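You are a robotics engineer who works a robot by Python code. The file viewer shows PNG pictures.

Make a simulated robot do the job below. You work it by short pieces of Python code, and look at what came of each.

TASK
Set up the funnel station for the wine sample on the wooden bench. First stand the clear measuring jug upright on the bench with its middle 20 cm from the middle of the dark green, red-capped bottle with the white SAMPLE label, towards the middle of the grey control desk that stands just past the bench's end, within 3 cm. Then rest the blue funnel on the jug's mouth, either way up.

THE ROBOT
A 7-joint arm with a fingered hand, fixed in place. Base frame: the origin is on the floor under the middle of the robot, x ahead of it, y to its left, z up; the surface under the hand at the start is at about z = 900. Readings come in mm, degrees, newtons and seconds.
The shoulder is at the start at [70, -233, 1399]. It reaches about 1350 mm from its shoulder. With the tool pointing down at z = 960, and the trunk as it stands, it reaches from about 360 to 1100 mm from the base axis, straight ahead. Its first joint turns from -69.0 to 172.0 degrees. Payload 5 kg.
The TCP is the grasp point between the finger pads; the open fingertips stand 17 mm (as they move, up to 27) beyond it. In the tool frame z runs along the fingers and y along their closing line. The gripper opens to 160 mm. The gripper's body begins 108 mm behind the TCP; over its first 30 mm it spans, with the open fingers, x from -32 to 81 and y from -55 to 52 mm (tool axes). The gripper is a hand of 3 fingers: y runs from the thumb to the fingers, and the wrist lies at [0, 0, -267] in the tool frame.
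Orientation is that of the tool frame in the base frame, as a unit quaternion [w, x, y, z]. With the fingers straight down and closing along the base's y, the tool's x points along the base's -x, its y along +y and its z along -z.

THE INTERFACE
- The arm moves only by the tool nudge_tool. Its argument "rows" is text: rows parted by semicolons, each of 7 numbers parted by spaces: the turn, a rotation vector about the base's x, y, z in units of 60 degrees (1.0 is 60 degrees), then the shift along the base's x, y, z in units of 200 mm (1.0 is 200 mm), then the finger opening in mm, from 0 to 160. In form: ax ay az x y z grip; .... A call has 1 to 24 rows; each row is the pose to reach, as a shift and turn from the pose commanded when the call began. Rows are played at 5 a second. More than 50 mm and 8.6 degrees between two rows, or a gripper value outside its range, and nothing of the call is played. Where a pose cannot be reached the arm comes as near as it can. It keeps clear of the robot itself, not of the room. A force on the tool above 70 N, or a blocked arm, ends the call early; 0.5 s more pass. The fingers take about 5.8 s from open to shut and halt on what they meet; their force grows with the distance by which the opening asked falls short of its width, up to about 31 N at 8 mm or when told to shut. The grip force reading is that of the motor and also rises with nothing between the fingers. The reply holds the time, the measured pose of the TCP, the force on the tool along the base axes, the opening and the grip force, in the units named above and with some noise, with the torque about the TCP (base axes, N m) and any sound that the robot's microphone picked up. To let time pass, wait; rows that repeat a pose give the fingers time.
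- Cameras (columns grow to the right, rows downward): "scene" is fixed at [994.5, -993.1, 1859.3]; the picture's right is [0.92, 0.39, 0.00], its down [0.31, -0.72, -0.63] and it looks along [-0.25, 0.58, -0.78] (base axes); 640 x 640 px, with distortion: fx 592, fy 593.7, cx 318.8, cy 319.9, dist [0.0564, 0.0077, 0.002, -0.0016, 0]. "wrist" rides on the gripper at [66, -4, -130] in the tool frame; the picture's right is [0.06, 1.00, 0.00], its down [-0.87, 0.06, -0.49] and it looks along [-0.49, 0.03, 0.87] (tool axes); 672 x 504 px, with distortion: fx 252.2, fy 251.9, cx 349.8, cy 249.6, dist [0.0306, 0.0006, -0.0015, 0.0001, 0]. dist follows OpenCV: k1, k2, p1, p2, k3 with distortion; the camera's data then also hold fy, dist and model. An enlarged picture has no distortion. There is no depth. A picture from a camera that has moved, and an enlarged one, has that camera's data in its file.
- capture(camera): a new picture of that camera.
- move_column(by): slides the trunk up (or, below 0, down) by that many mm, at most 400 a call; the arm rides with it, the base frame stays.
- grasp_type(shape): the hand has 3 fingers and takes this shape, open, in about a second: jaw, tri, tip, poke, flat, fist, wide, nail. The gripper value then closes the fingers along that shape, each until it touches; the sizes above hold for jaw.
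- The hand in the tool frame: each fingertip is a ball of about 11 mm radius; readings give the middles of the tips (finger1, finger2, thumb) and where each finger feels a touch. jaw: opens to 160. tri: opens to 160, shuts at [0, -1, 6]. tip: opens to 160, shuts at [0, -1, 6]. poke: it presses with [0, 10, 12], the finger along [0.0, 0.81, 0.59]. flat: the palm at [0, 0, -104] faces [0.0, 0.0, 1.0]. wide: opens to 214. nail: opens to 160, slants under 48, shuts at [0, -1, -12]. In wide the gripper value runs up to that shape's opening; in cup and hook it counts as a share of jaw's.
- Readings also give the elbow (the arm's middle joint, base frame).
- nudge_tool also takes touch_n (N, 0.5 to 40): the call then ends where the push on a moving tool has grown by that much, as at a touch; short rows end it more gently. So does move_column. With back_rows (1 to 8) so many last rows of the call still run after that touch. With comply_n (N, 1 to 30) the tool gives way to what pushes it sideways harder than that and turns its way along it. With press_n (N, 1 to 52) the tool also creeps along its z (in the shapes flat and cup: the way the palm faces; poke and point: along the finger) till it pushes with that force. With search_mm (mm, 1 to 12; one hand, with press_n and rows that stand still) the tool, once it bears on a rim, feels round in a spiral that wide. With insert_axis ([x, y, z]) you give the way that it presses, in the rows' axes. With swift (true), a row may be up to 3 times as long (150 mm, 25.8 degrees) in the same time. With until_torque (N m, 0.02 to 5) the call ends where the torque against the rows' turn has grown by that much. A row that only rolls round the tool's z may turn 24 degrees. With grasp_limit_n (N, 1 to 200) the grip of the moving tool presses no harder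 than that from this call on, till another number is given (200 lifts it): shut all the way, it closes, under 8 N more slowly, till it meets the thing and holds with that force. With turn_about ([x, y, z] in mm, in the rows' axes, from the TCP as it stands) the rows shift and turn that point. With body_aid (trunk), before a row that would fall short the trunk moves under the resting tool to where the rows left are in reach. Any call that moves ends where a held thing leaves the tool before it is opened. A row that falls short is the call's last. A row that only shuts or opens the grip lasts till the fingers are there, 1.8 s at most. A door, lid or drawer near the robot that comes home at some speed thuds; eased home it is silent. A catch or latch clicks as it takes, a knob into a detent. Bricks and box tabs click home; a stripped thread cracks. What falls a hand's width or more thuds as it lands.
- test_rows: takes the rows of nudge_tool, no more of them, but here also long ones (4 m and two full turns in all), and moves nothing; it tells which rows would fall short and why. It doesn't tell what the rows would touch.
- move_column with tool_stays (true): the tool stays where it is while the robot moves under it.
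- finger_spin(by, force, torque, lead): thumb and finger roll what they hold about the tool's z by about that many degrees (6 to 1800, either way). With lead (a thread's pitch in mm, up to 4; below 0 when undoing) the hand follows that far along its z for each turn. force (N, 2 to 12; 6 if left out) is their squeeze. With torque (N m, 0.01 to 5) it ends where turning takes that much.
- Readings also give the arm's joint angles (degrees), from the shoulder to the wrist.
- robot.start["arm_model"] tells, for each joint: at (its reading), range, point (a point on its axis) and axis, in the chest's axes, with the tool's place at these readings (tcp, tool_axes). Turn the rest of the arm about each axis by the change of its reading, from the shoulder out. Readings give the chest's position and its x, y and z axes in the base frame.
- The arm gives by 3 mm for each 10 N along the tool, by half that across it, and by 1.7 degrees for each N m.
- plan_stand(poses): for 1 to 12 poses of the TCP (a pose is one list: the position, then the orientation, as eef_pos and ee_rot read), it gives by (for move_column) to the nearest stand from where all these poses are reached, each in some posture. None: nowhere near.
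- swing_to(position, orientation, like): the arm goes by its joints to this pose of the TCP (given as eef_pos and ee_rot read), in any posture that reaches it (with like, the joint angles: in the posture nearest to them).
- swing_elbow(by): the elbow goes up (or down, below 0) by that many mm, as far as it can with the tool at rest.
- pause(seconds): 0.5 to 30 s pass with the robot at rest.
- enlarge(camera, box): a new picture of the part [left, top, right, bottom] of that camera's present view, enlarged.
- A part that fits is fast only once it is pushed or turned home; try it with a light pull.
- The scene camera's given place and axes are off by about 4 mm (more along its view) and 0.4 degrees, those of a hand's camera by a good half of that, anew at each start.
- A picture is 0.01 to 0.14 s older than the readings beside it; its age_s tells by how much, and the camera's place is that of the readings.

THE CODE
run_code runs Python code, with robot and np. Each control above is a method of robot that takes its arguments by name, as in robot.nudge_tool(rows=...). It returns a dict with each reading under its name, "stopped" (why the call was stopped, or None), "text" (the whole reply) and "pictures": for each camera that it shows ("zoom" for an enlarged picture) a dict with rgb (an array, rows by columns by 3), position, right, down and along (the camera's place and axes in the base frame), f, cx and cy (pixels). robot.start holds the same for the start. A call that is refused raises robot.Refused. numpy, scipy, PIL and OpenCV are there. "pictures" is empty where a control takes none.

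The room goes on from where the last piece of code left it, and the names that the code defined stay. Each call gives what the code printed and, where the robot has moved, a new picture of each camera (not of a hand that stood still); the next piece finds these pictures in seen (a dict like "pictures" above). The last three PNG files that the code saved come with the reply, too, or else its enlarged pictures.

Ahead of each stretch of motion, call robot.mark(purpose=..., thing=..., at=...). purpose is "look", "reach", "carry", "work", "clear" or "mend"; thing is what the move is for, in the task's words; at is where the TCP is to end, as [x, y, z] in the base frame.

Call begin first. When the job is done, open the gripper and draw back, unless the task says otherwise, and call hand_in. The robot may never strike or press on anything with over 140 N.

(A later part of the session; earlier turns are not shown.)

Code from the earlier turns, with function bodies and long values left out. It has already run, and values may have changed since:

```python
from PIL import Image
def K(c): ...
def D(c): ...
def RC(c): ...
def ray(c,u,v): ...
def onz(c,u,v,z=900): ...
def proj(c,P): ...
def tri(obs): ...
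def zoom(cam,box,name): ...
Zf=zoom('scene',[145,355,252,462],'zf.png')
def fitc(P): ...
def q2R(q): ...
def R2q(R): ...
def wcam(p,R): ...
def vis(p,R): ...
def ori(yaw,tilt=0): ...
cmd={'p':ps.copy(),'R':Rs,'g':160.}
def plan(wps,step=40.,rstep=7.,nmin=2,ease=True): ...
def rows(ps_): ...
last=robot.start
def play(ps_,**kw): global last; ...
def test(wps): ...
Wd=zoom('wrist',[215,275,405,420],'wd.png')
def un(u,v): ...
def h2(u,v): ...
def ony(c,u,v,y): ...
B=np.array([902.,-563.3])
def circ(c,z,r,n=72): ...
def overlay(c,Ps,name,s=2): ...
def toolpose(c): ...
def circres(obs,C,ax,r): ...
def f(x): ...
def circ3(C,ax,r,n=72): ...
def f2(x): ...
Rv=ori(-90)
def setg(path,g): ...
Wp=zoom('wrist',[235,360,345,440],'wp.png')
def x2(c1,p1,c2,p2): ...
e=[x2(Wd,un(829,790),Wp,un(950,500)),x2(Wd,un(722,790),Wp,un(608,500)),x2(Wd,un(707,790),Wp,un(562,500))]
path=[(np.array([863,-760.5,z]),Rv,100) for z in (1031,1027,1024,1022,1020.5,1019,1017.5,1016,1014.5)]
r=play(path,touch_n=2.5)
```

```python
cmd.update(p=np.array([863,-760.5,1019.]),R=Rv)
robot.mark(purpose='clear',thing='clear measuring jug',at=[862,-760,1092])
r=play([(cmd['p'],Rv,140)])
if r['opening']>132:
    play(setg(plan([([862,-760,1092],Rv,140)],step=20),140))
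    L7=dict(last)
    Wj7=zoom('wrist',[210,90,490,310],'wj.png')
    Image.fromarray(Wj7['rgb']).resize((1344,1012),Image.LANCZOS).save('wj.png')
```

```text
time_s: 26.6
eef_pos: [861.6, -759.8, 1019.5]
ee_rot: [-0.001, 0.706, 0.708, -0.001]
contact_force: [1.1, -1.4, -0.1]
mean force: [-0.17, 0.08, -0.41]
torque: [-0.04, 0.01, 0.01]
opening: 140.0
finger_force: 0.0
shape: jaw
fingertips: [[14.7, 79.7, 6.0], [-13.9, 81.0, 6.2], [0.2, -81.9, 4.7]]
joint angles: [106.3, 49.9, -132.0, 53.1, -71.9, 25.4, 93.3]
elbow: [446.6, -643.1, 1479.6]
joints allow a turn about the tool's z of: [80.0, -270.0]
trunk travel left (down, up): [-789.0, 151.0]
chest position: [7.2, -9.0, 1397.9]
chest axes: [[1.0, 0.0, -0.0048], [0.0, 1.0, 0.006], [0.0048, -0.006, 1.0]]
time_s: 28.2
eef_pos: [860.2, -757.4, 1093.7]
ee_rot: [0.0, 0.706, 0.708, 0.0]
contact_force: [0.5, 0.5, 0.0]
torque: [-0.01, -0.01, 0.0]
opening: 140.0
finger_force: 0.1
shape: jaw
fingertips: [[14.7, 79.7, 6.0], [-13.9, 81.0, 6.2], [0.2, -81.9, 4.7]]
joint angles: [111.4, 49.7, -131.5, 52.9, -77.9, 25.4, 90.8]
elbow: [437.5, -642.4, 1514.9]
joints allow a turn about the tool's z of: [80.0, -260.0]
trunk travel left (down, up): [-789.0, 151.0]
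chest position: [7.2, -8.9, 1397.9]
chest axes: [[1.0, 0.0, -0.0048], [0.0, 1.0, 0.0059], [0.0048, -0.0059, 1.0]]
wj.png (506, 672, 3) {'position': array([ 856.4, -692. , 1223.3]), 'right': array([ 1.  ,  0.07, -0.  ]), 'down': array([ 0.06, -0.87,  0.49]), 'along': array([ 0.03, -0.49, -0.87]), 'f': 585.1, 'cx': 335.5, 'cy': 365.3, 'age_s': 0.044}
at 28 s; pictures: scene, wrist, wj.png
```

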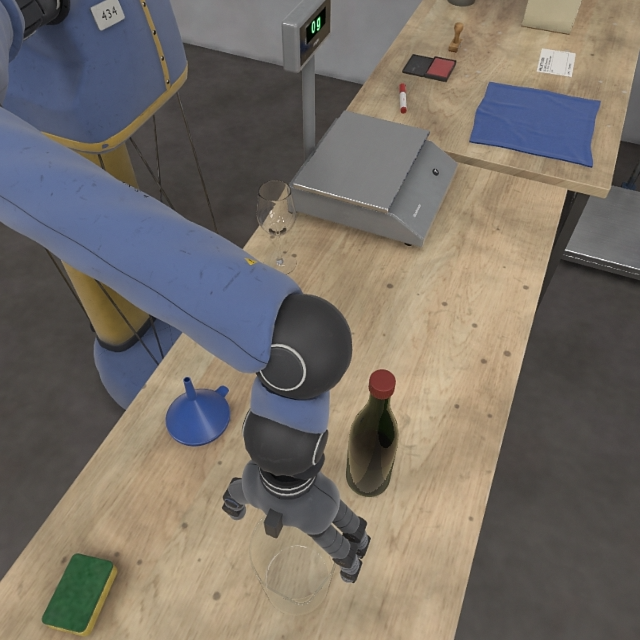

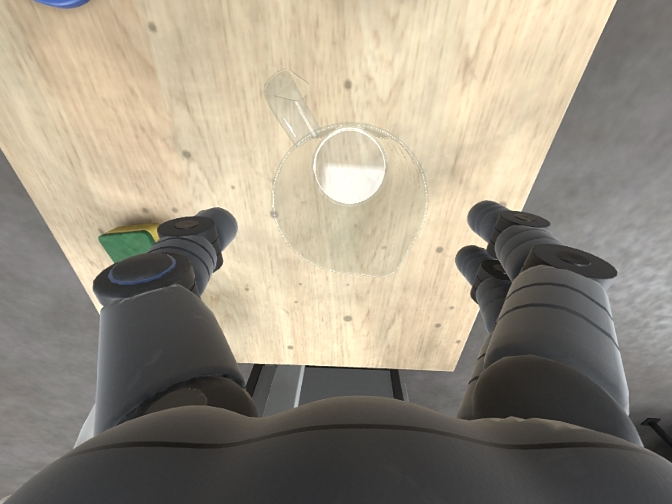

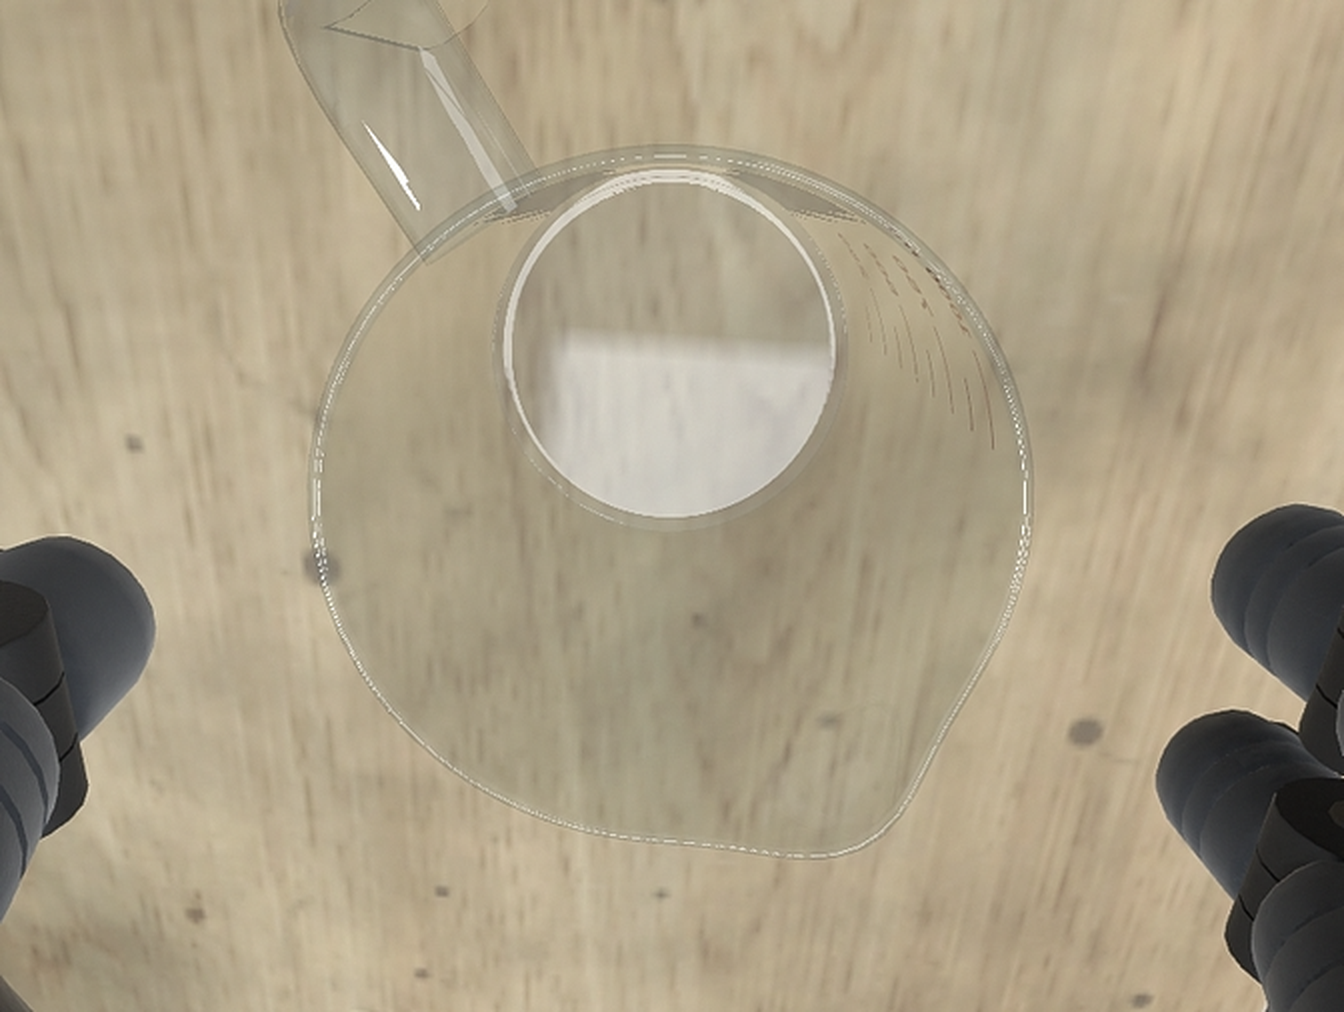

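```python
F=np.array([577.2,-578.8])
robot.mark(purpose='reach',thing='blue funnel',at=[576,-579,988])
r=robot.grasp_type(shape='tri');print(r['text']);cmd['g']=160
path=setg(plan([([720,-668,1098],Rv,44),([577,-579,1066],Rv,44)],step=26),44)
t=robot.test_rows(rows=rows(path))['text'];print(len(path),t)
if t.startswith('every row'):
    play(path)
```

```text
time_s: 29.1
eef_pos: [859.9, -757.5, 1093.3]
ee_rot: [0.0, 0.706, 0.708, 0.0]
contact_force: [0.2, -0.5, 0.2]
torque: [0.0, -0.02, -0.03]
opening: 159.4
finger_force: 0.1
shape: tri
fingertips: [[14.7, 90.4, 6.7], [-14.4, 90.1, 6.2], [-0.3, -92.1, 4.5]]
joint angles: [111.4, 49.7, -131.6, 52.9, -78.0, 25.5, 90.7]
elbow: [437.5, -642.4, 1514.9]
trunk travel left (down, up): [-789.0, 151.0]
chest position: [7.2, -9.0, 1397.9]
chest axes: [[1.0, 0.0, -0.0048], [0.0, 1.0, 0.006], [0.0048, -0.006, 1.0]]
16 every row is in reach
fingertips at the last pose, as now bent (base frame): [[667.0, -562.0, 1061.0], [666.0, -592.0, 1061.0], [484.0, -578.0, 1062.0]]
time_s: 32.8
eef_pos: [575.9, -576.5, 1066.4]
ee_rot: [0.0, 0.706, 0.708, 0.0]
contact_force: [0.3, 0.3, -0.8]
torque: [0.0, 0.02, 0.04]
opening: 42.3
finger_force: 0.0
shape: tri
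fingertips: [[14.7, 32.9, 7.1], [-14.8, 31.8, 6.6], [-0.8, -34.4, 5.0]]
joint angles: [129.6, 77.4, -131.8, 116.1, -84.0, 5.5, 125.8]
elbow: [197.1, -776.5, 1475.1]
joints allow a turn about the tool's z of: [40.0, -290.0]
trunk travel left (down, up): [-789.0, 151.0]
chest position: [4.5, -8.3, 1397.5]
chest axes: [[1.0, 0.0, -0.0029], [0.0, 1.0, 0.0061], [0.0029, -0.0061, 1.0]]
at 33 s; pictures: scene, wrist
```

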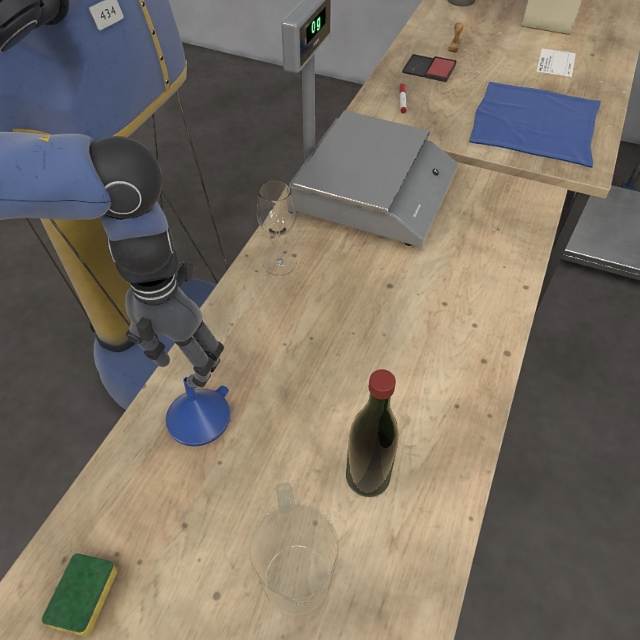

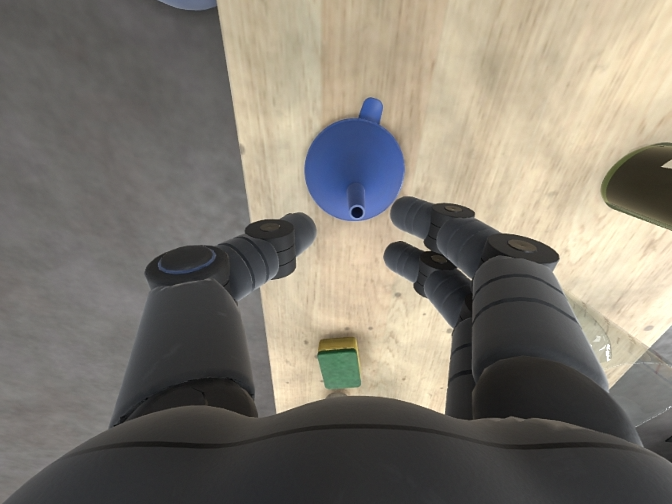

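```python
L8=dict(last)
Wf8=zoom('wrist',[240,90,480,290],'wf.png')
Image.fromarray(Wf8['rgb']).resize((1344,1012),Image.LANCZOS).save('wf.png')
Zj8=zoom('scene',[222,478,367,623],'zj.png')
Image.fromarray(Zj8['rgb']).resize((1280,1280),Image.LANCZOS).save('zj.png')
Zf8=zoom('scene',[110,300,260,450],'zf.png')
Image.fromarray(Zf8['rgb']).resize((1280,1280),Image.LANCZOS).save('zf.png')
```

```text
wf.png (506, 672, 3) {'position': array([ 572. , -510.8, 1196.7]), 'right': array([ 1.  ,  0.07, -0.  ]), 'down': array([ 0.06, -0.87,  0.49]), 'along': array([ 0.03, -0.49, -0.87]), 'f': 644.2, 'cx': 310.5, 'cy': 402.1, 'age_s': 0.029}
zj.png (640, 640, 3) {'position': array([ 994.5, -993.1, 1859.3]), 'right': array([0.92, 0.39, 0.  ]), 'down': array([ 0.31, -0.72, -0.63]), 'along': array([-0.25,  0.58, -0.78]), 'f': 2631.4, 'cx': 426.5, 'cy': -687.7, 'age_s': 0.059}
zf.png (640, 640, 3) {'position': array([ 994.5, -993.1, 1859.3]), 'right': array([0.92, 0.39, 0.  ]), 'down': array([ 0.31, -0.72, -0.63]), 'along': array([-0.25,  0.58, -0.78]), 'f': 2544.4, 'cx': 890.4, 'cy': 85.2, 'age_s': 0.059}
at 33 s; pictures: wf.png, zj.png, zf.png
```

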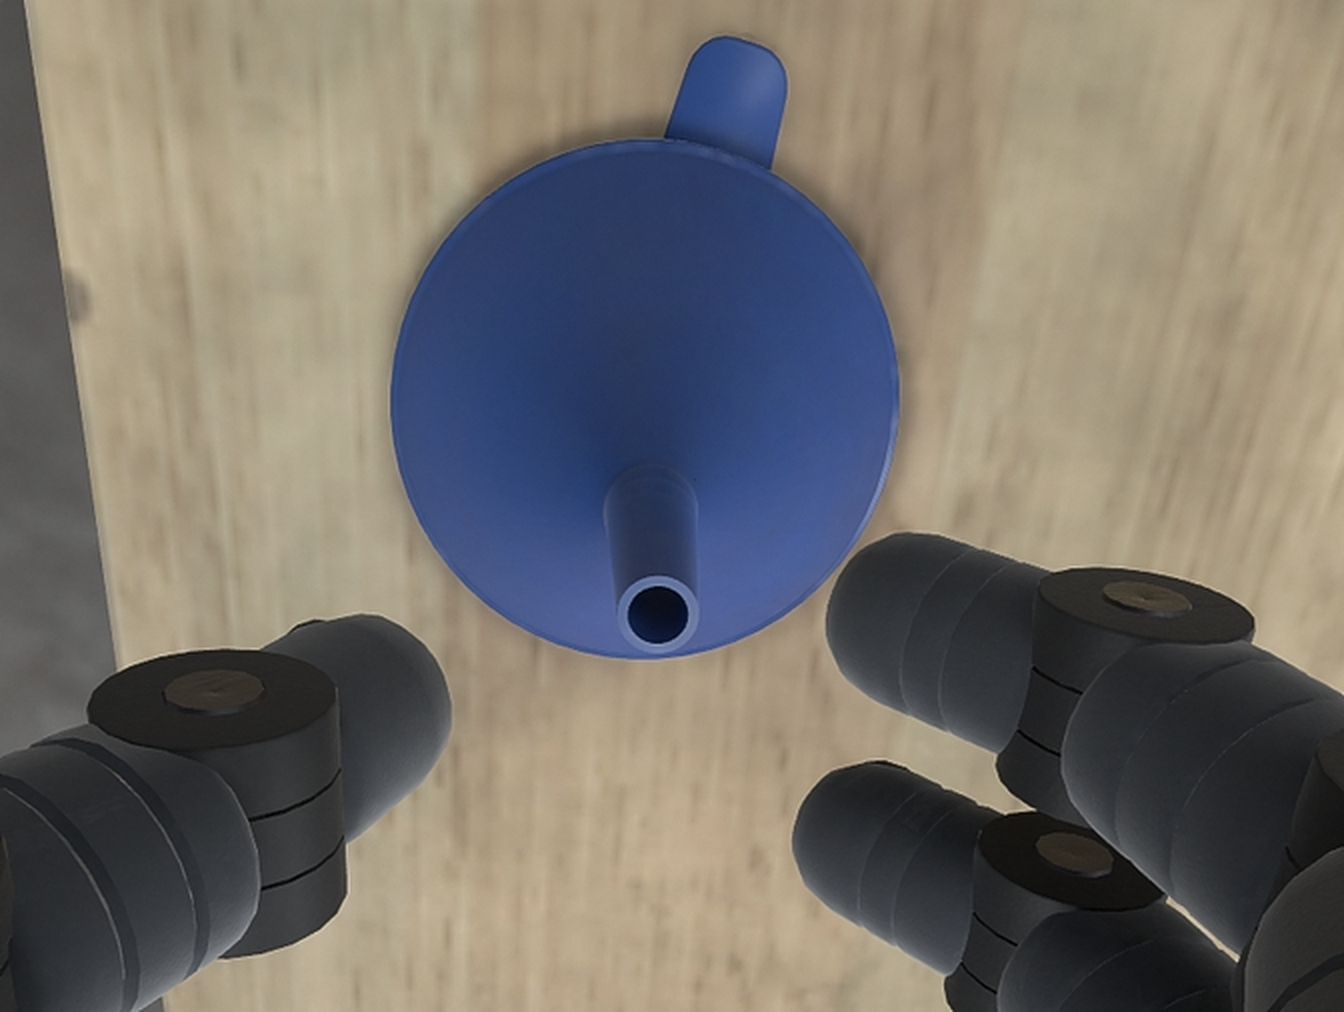

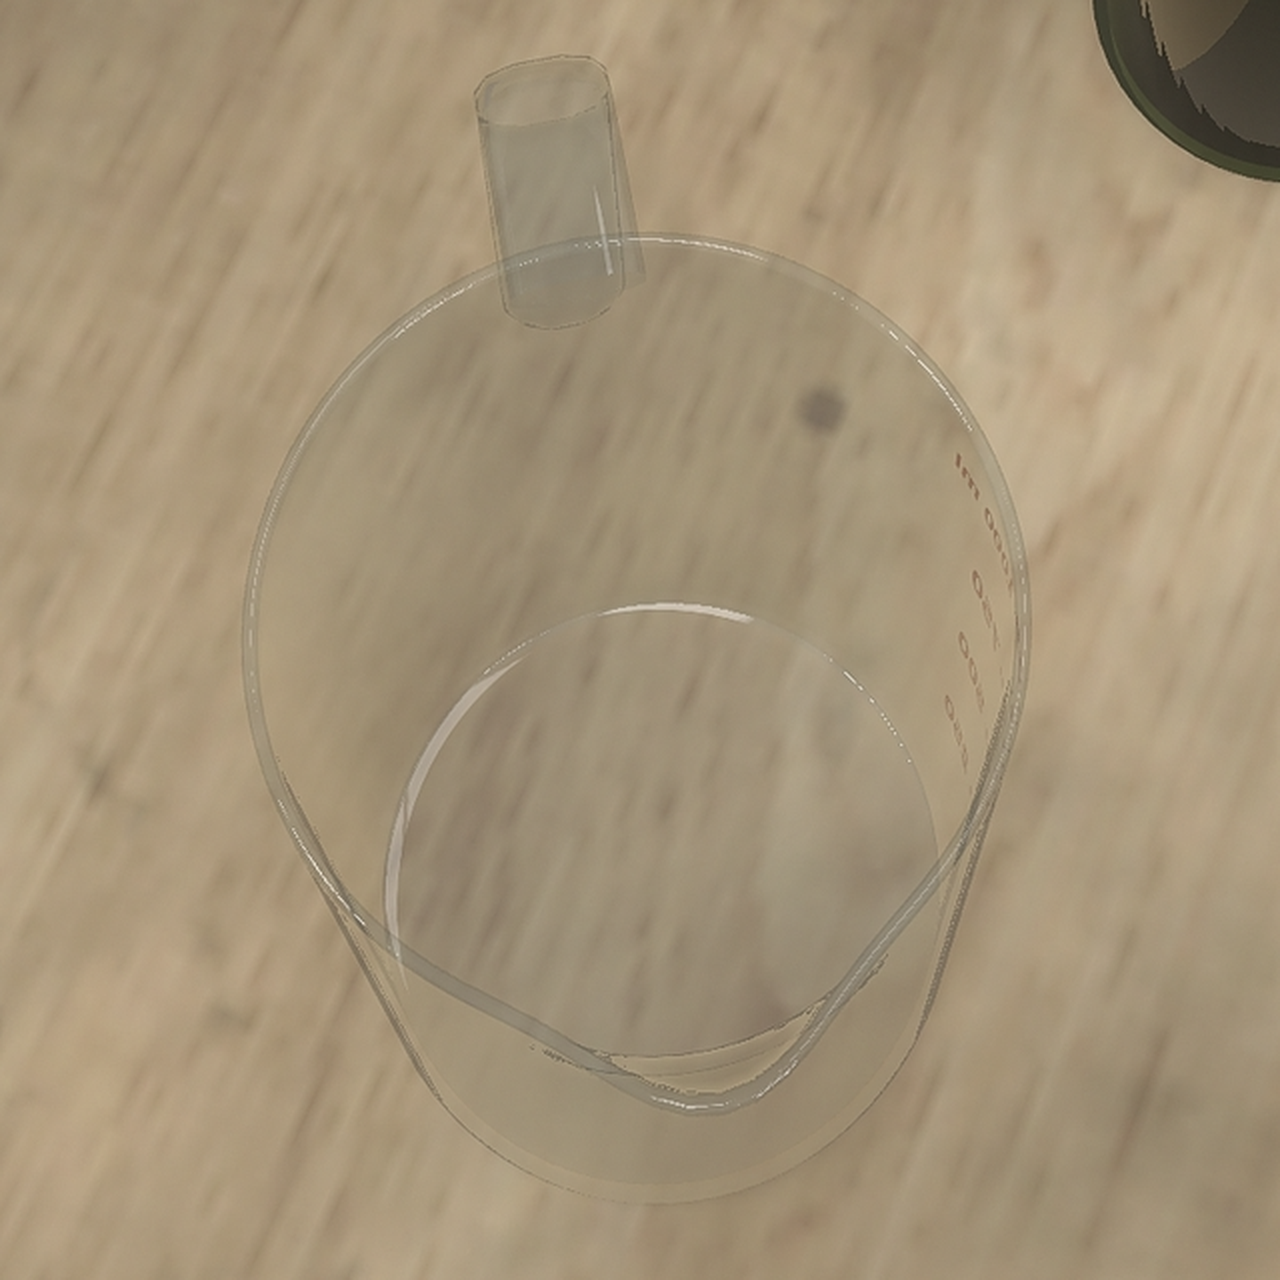

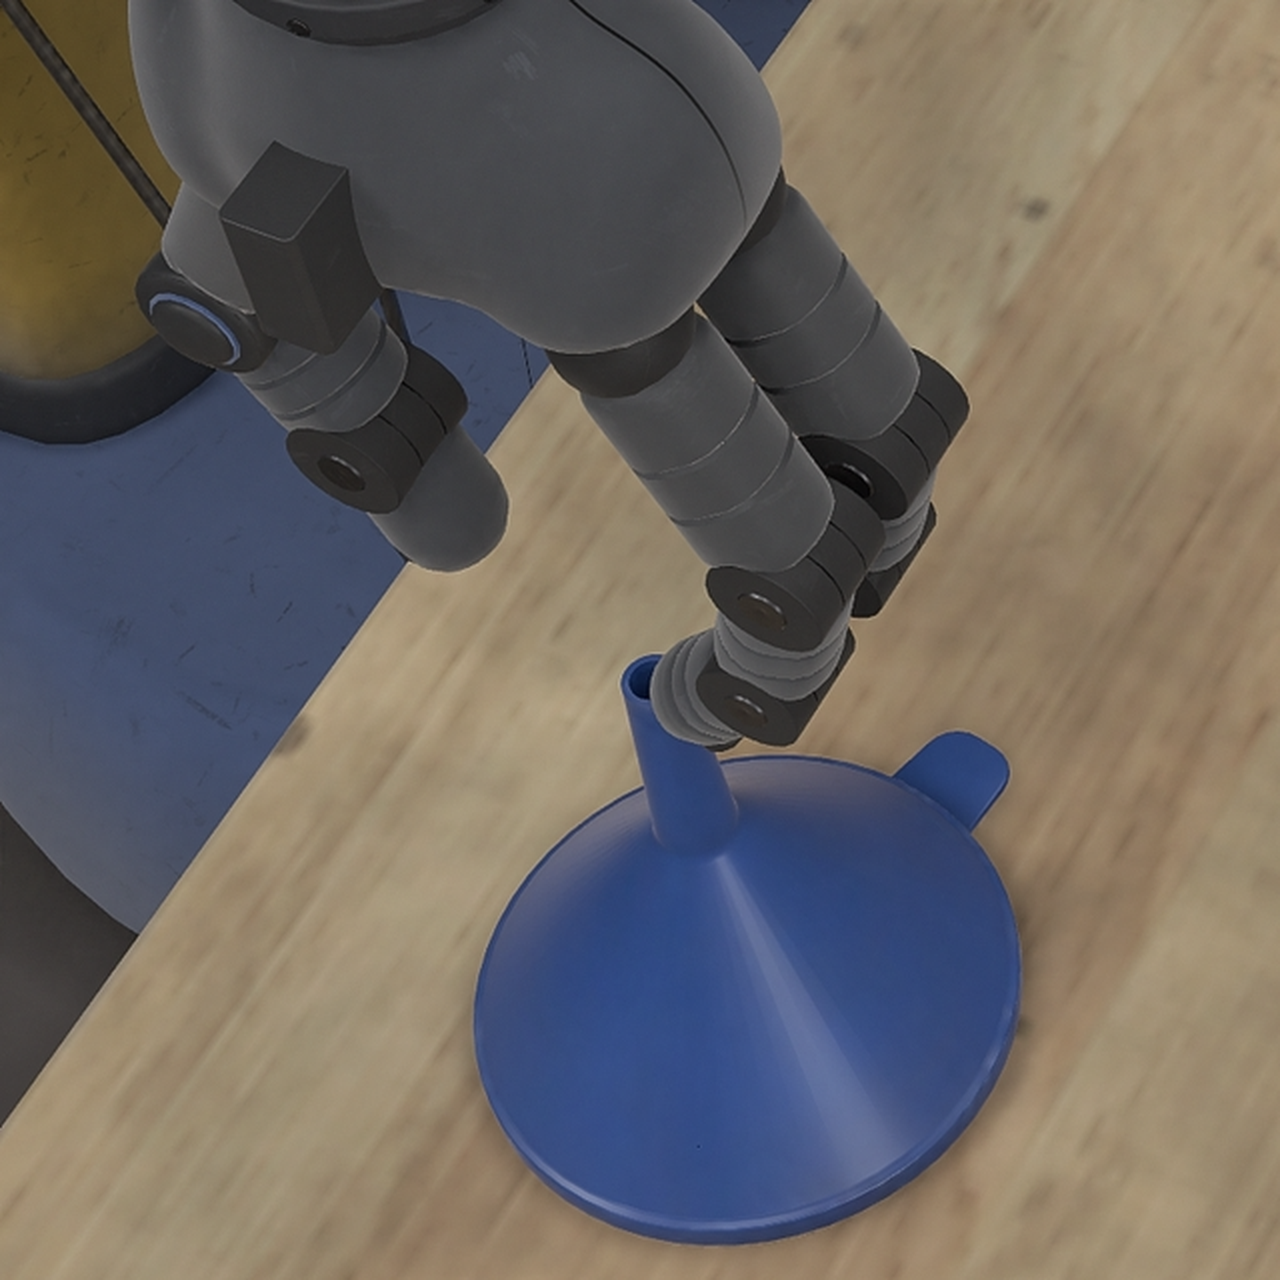

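```python
fw=[(391,400),(408,305),(465,215),(550,157),(645,138),(790,180),(865,270),(899,390),(880,492),(800,605),(720,648),(560,647),(470,590),(410,498)]
print('funnel wrist',[fitc([onz(Wf8,*h2(*p),z) for p in fw]) for z in (898,904)])
print('tip',tri([(Wf8,*h2(658,614)),(Zf,249,148)]))
for z in (1018,1022): print(onz(Wf8,*h2(618,614),z),onz(Wf8,*h2(699,614),z))
for z in (960,965,970): print(onz(Wf8,*h2(606,515),z),onz(Wf8,*h2(697,515),z),onz(Zf,280,245,z))
so=[(242,640),(260,520),(315,402),(400,318),(490,265),(640,232),(770,254),(880,312),(965,402),(1018,520),(1031,640),(1015,745),(258,750),(300,860)]
si=[(258,640),(275,524),(328,412),(410,331),(497,280),(640,248),(765,269),(871,324),(952,411),(1003,524),(1015,640),(1000,740),(274,745),(313,850)]
for z in (1040,1044): print(z,fitc([onz(Zj8,*h2(*p),z) for p in so]),fitc([onz(Zj8,*h2(*p),z) for p in si]))
print('base',fitc([onz(Zj8,*h2(*p),901) for p in [(440,1100),(500,1157),(570,1191),(660,1205),(760,1187),(850,1132),(915,1042)]]))
wo=[(307,500),(322,395),(370,300),(440,225),(540,168),(670,144),(790,166),(900,228),(985,325),(1034,490),(1022,590),(345,655),(420,748),(500,801)]
for z in (1036,1040,1044): print(z,fitc([onz(Wj7,*h2(*p),z) for p in wo]))
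pm=np.array(L8['eef_pos']);Rm=q2R(L8['ee_rot'])
tips=pm+Rm.apply(L8['fingertips']);print(tips);print(proj(Wf8,tips)*2+.5);print(proj(Zf8,tips)*2+.5)
```

```text
funnel wrist [(array([ 581.54, -579.2 ,   57.92]), np.float64(0.5692426567807871)), (array([ 581.35, -577.83,   56.76]), np.float64(0.5578082548487657))]
tip (array([ 579.55, -577.88, 1024.26]), [np.float64(2.1970332142548736), np.float64(2.1970332142550433)])
[ 575.84 -579.37 1018.  ] [ 587.72 -578.59 1018.  ]
[ 575.76 -577.83 1022.  ] [ 587.37 -577.07 1022.  ]
[ 573.6  -582.17  960.  ] [ 590.6  -581.06  960.  ] [ 571.48 -572.66  960.  ]
[ 573.56 -580.66  965.  ] [ 590.2  -579.57  965.  ] [ 573.84 -575.    965.  ]
[ 573.53 -579.15  970.  ] [ 589.81 -578.09  970.  ] [ 576.19 -577.34  970.  ]
1040 (array([ 858.27, -759.66,   60.53]), np.float64(0.5668369059900158)) (array([ 858.4 , -759.82,   58.09]), np.float64(0.5641947203291906))
1044 (array([ 858.94, -760.8 ,   60.24]), np.float64(0.5640694854281278)) (array([ 859.07, -760.96,   57.81]), np.float64(0.5614401994506864))
base (array([ 859.37, -761.47,   49.82]), np.float64(0.28636473904839477))
1036 (array([ 860.86, -762.29,   60.72]), np.float64(0.37046504592711216))
1040 (array([ 860.77, -760.79,   59.42]), np.float64(0.3625533525386544))
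1044 (array([ 860.67, -759.29,   58.12]), np.float64(0.3546416591955506))
[[ 608.76 -561.71 1059.3 ]
 [ 607.74 -591.21 1059.8 ]
 [ 541.5  -577.4  1061.4 ]]
[[917.19 617.15]
 [867.62 841.84]
 [322.67 715.32]]
[[810.08 563.35]
 [725.27 680.24]
 [460.38 504.9 ]]
at 33 s; pictures: none, as the robot has not moved
```

```python
r=play(setg(plan([([579.5,-581,1035],Rv,44),([579.5,-581,986.5],Rv,44)],step=15),44),touch_n=3)
Wf9=zoom('wrist',[240,110,480,310],'wf.png')
Image.fromarray(Wf9['rgb']).resize((1344,1012),Image.LANCZOS).save('wf.png')
L9=dict(last)
```

```text
time_s: 36.5
eef_pos: [579.6, -579.7, 989.6]
ee_rot: [-0.001, 0.706, 0.708, -0.001]
contact_force: [0.1, -0.2, -0.1]
torque: [0.01, 0.01, 0.02]
opening: 42.3
finger_force: 0.1
shape: tri
fingertips: [[14.7, 32.9, 7.1], [-14.8, 31.8, 6.6], [-0.8, -34.4, 5.0]]
joint angles: [118.9, 77.3, -130.2, 114.4, -76.8, 0.3, 124.7]
elbow: [212.7, -774.0, 1456.3]
joints allow a turn about the tool's z of: [40.0, -290.0]
trunk travel left (down, up): [-789.0, 151.0]
chest position: [4.0, -8.6, 1400.3]
chest axes: [[1.0, 0.0, -0.0029], [0.0, 1.0, 0.0061], [0.0029, -0.0061, 1.0]]
wf.png (506, 672, 3) {'position': array([ 573.8, -514.4, 1118. ]), 'right': array([ 1.  ,  0.06, -0.  ]), 'down': array([ 0.06, -0.87,  0.49]), 'along': array([ 0.03, -0.49, -0.87]), 'f': 642.2, 'cx': 310.5, 'cy': 351.6, 'age_s': 0.037}
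at 37 s; pictures: scene, wrist, wf.png
```

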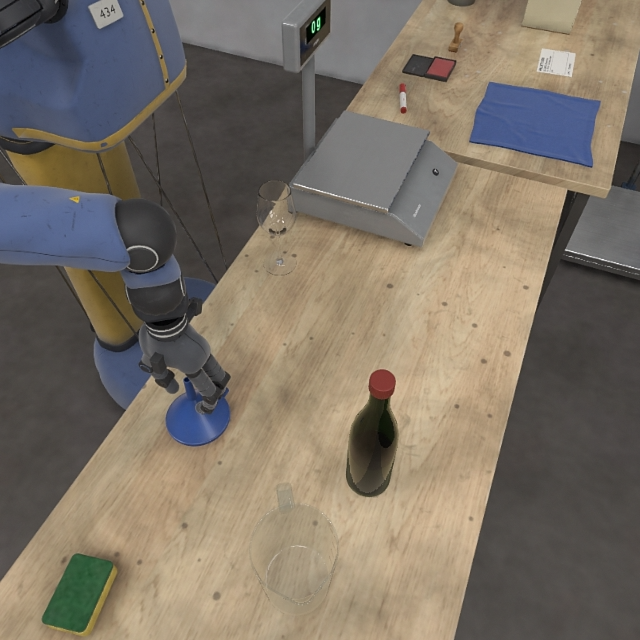

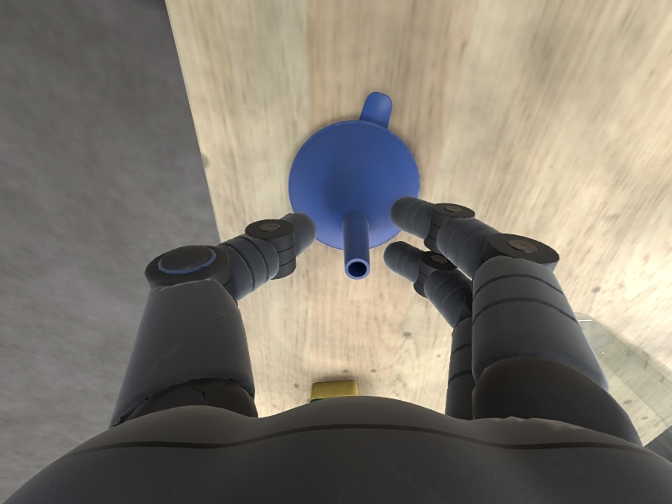

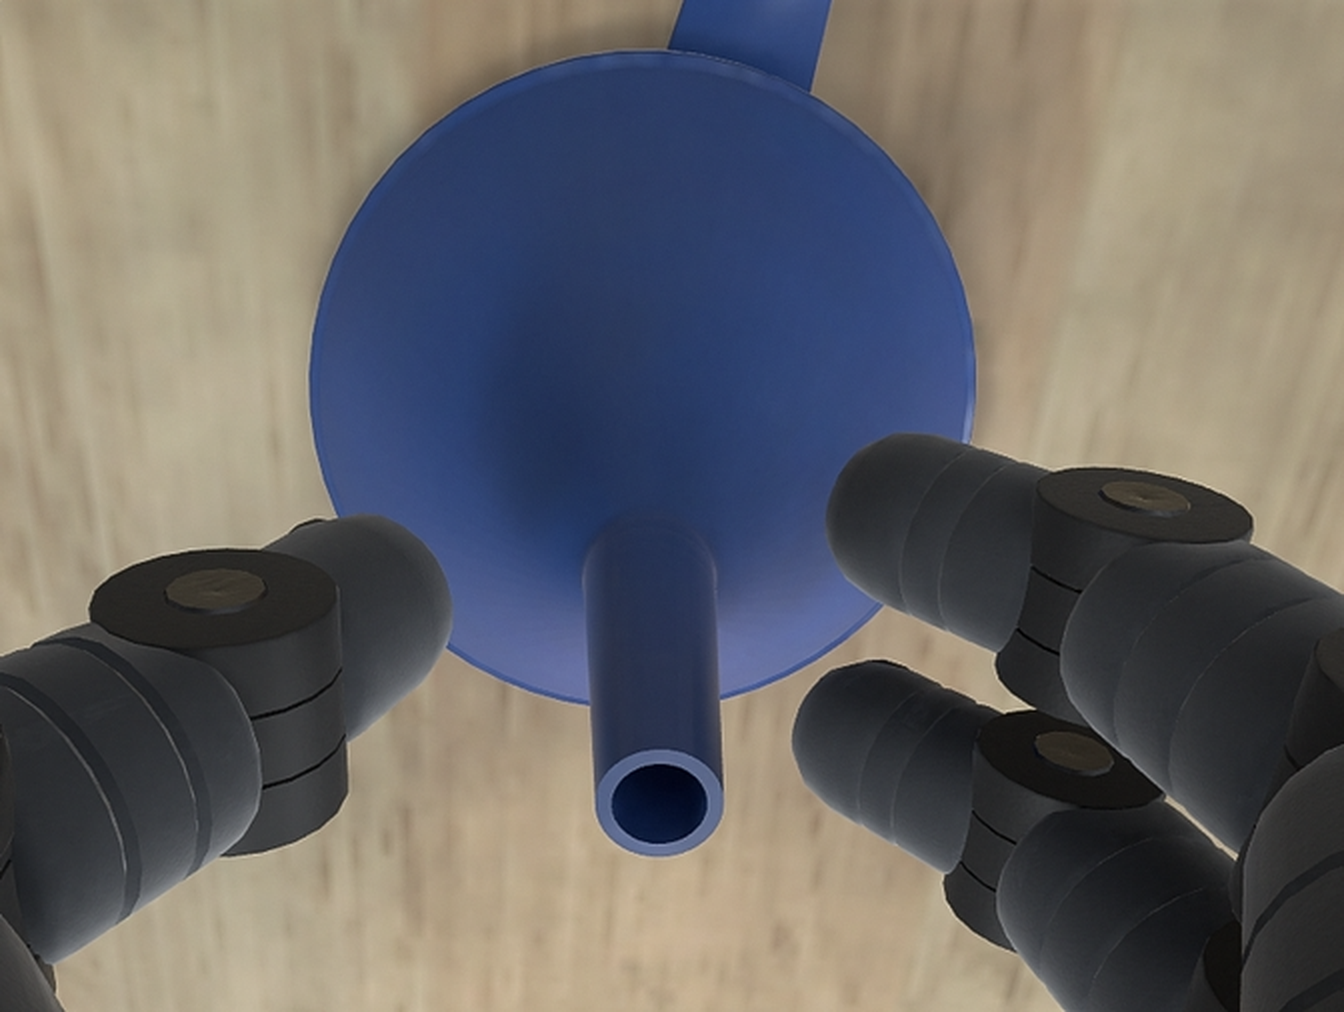

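```python
print(tri([(Wf8,*h2(658,614)),(Wf9,*h2(659,802))]))
fw9=[(309,380),(330,260),(400,148),(510,75),(640,49),(830,105),(920,200),(975,370),(330,490),(500,678),(570,702),(780,678),(860,625)]
for z in (900,904): print(fitc([onz(Wf9,*h2(*p),z) for p in fw9]))
pm,Rm=toolpose(Wf9);c=fitc([onz(Wf9,*h2(*p),901) for p in fw9])[0]
off=Rm.inv().apply(np.array([c[0],c[1],983])-pm);print(pm,off)
if abs(off[0])<2.5 and abs(off[1]-2.7)<3:
    play([(cmd['p'],Rv,0)]*2,grasp_limit_n=8)
    Wf10=zoom('wrist',[240,110,480,310],'wf.png')
    Image.fromarray(Wf10['rgb']).resize((1344,1012),Image.LANCZOS).save('wf.png')
```

```text
(array([ 581.15, -576.28, 1025.13]), [np.float64(0.174725415428492), np.float64(0.17472541542839667)])
(array([ 581.27, -580.67,   57.36]), np.float64(0.5944540983096047))
(array([ 581.14, -579.46,   56.31]), np.float64(0.5835466837803267))
[ 578.81 -579.66  988.43] [-0.7   2.43  5.43]
time_s: 38.5
eef_pos: [579.5, -579.8, 989.6]
ee_rot: [0.0, 0.706, 0.708, 0.0]
contact_force: [-0.1, -0.3, 0.0]
mean force: [0.17, 0.07, 0.08]
torque: [-0.01, 0.02, 0.01]
opening: 4.9
finger_force: 5.5
shape: tri
fingertips: [[14.6, 14.8, 6.8], [-15.1, 10.4, 6.3], [0.2, -14.7, 5.2]]
touch: [[8.3, 10.4, 7.9], [-7.4, 6.5, 5.3], [1.3, -5.2, 4.5]]
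joint angles: [118.9, 77.4, -130.2, 114.4, -76.8, 0.3, 124.7]
elbow: [218.3, -774.4, 1451.2]
joints allow a turn about the tool's z of: [40.0, -290.0]
trunk travel left (down, up): [-789.0, 151.0]
chest position: [3.9, -8.5, 1400.3]
chest axes: [[1.0, 0.0, -0.0029], [0.0, 1.0, 0.006], [0.0029, -0.006, 1.0]]
wf.png (506, 672, 3) {'position': array([ 573.7, -514.5, 1118.1]), 'right': array([ 1.  ,  0.06, -0.  ]), 'down': array([ 0.06, -0.87,  0.49]), 'along': array([ 0.03, -0.49, -0.87]), 'f': 642.2, 'cx': 310.5, 'cy': 351.6, 'age_s': 0.031}
at 39 s; pictures: scene, wrist, wf.png
```

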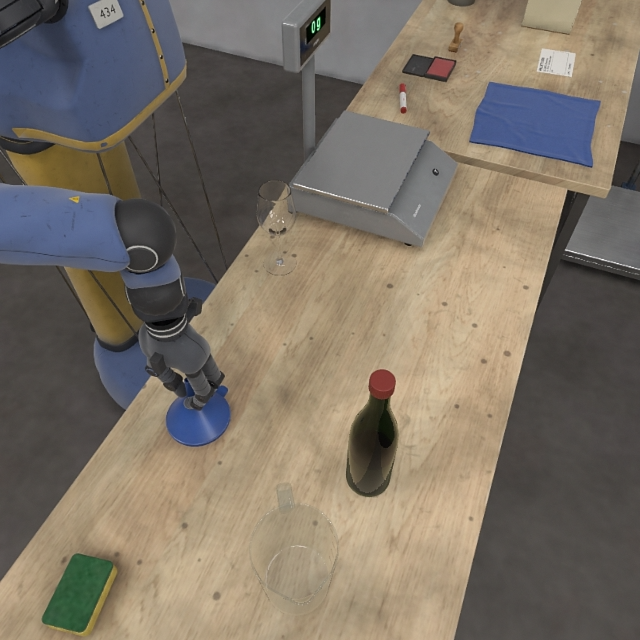

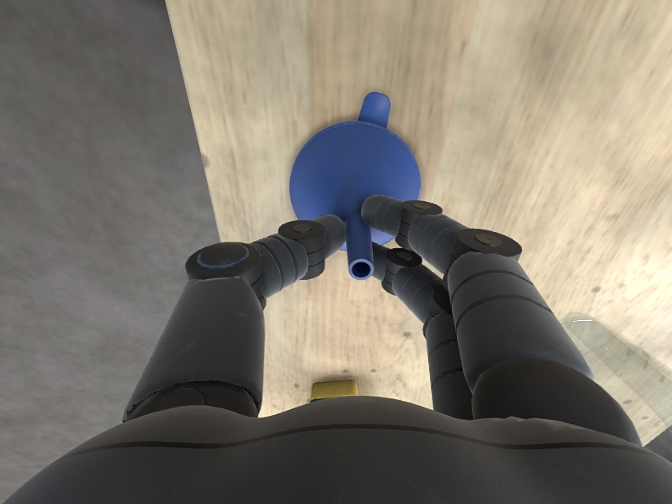

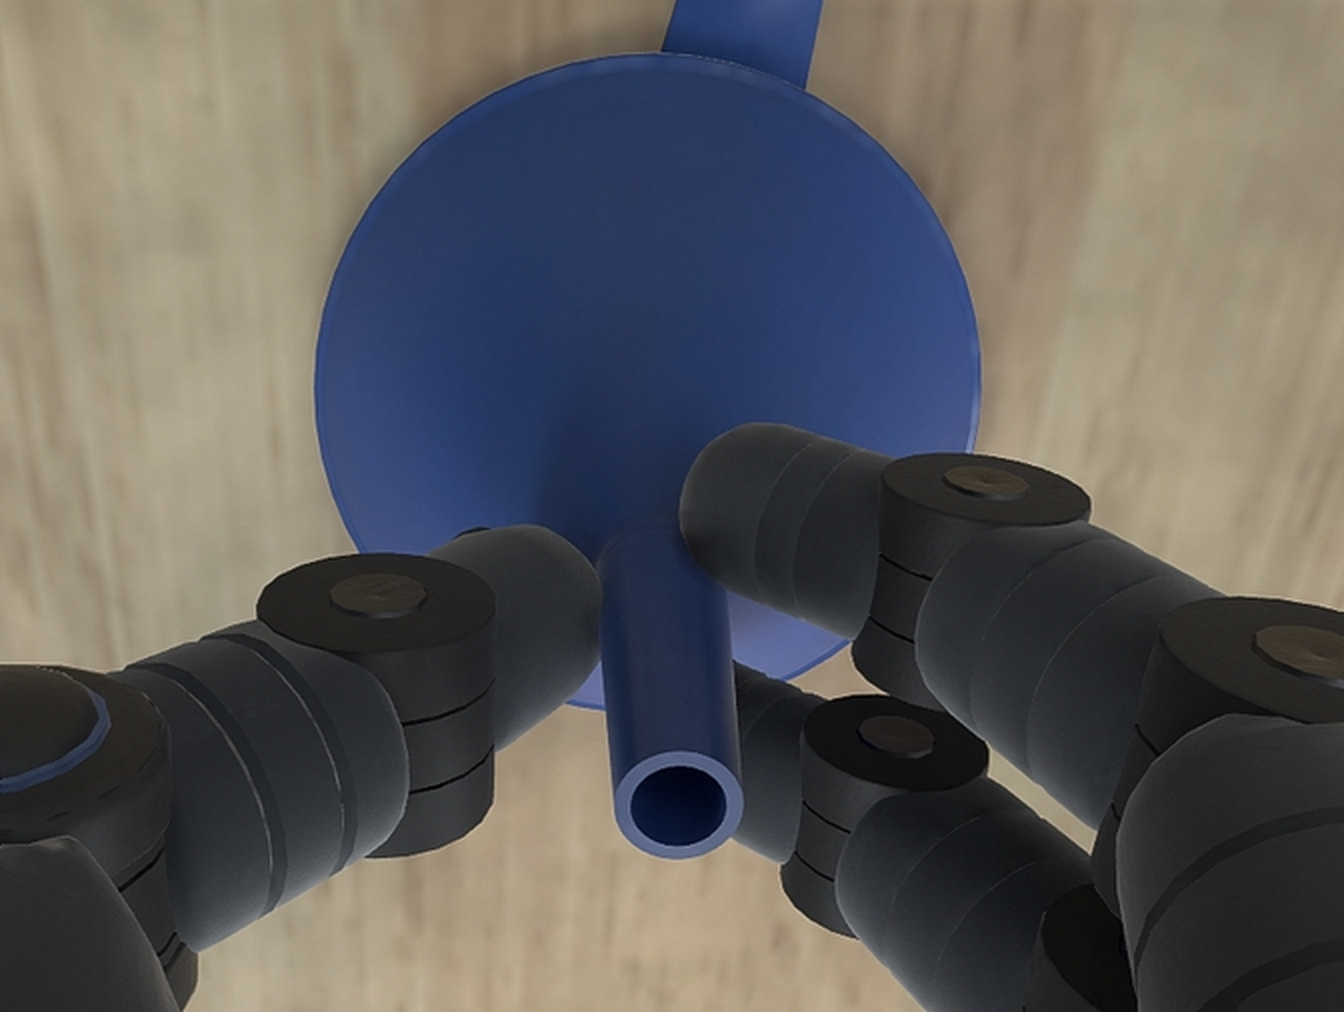

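```python
Rp=ori(-50)
wps=[([583,-583,1030],Rv,0),([690,-665,1160],ori(-70),0),([825,-750,1178],ori(-53),0),([860.5,-766,1150],Rp,0)]
path=plan(wps,step=24)
t=robot.test_rows(rows=rows(path[:24]))['text'];print(len(path),t)
if t.startswith('every row') and len(path)<=24:
    robot.mark(purpose='carry',thing='blue funnel',at=[859,-765,1133])
    play(path)
    L11=dict(last)
    Wf11=zoom('wrist',[240,90,480,290],'wf.png')
    Image.fromarray(Wf11['rgb']).resize((1344,1012),Image.LANCZOS).save('wf.png')
    Zj11=zoom('scene',[222,478,367,623],'zj.png')
    Image.fromarray(Zj11['rgb']).resize((1280,1280),Image.LANCZOS).save('zj.png')
```

```text
21 every row is in reach
fingertips at the last pose, as now bent (base frame): [[862.0, -743.0, 1144.0], [877.0, -769.0, 1145.0], [848.0, -774.0, 1146.0]]
time_s: 43.2
eef_pos: [859.3, -764.2, 1150.4]
ee_rot: [-0.002, 0.421, 0.907, -0.002]
contact_force: [0.1, -0.6, -1.3]
torque: [-0.03, 0.01, 0.01]
opening: 3.5
finger_force: 5.8
shape: tri
fingertips: [[14.1, 14.6, 7.7], [-15.1, 10.4, 6.3], [0.4, -14.2, 4.9]]
touch: [[9.3, 10.4, 7.4], [-6.4, 6.5, 6.4], [1.2, -5.3, 5.7]]
joint angles: [118.6, 46.4, -143.2, 52.7, -76.4, 33.8, 51.2]
elbow: [438.7, -621.3, 1567.8]
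joints allow a turn about the tool's z of: [120.0, -220.0]
trunk travel left (down, up): [-789.0, 151.0]
chest position: [6.1, -8.3, 1398.8]
chest axes: [[1.0, 0.0, -0.0049], [0.0, 1.0, 0.0058], [0.0049, -0.0058, 1.0]]
wf.png (506, 672, 3) {'position': array([ 814.3, -717.9, 1280.9]), 'right': array([ 0.72,  0.69, -0.  ]), 'down': array([ 0.6 , -0.63,  0.49]), 'along': array([ 0.34, -0.36, -0.87]), 'f': 644.2, 'cx': 310.5, 'cy': 402.1, 'age_s': 0.046}
zj.png (640, 640, 3) {'position': array([ 994.5, -993.1, 1859.3]), 'right': array([0.92, 0.39, 0.  ]), 'down': array([ 0.31, -0.72, -0.63]), 'along': array([-0.25,  0.58, -0.78]), 'f': 2631.4, 'cx': 426.5, 'cy': -687.7, 'age_s': 0.042}
at 43 s; pictures: scene, wrist, wf.png, zj.png
```

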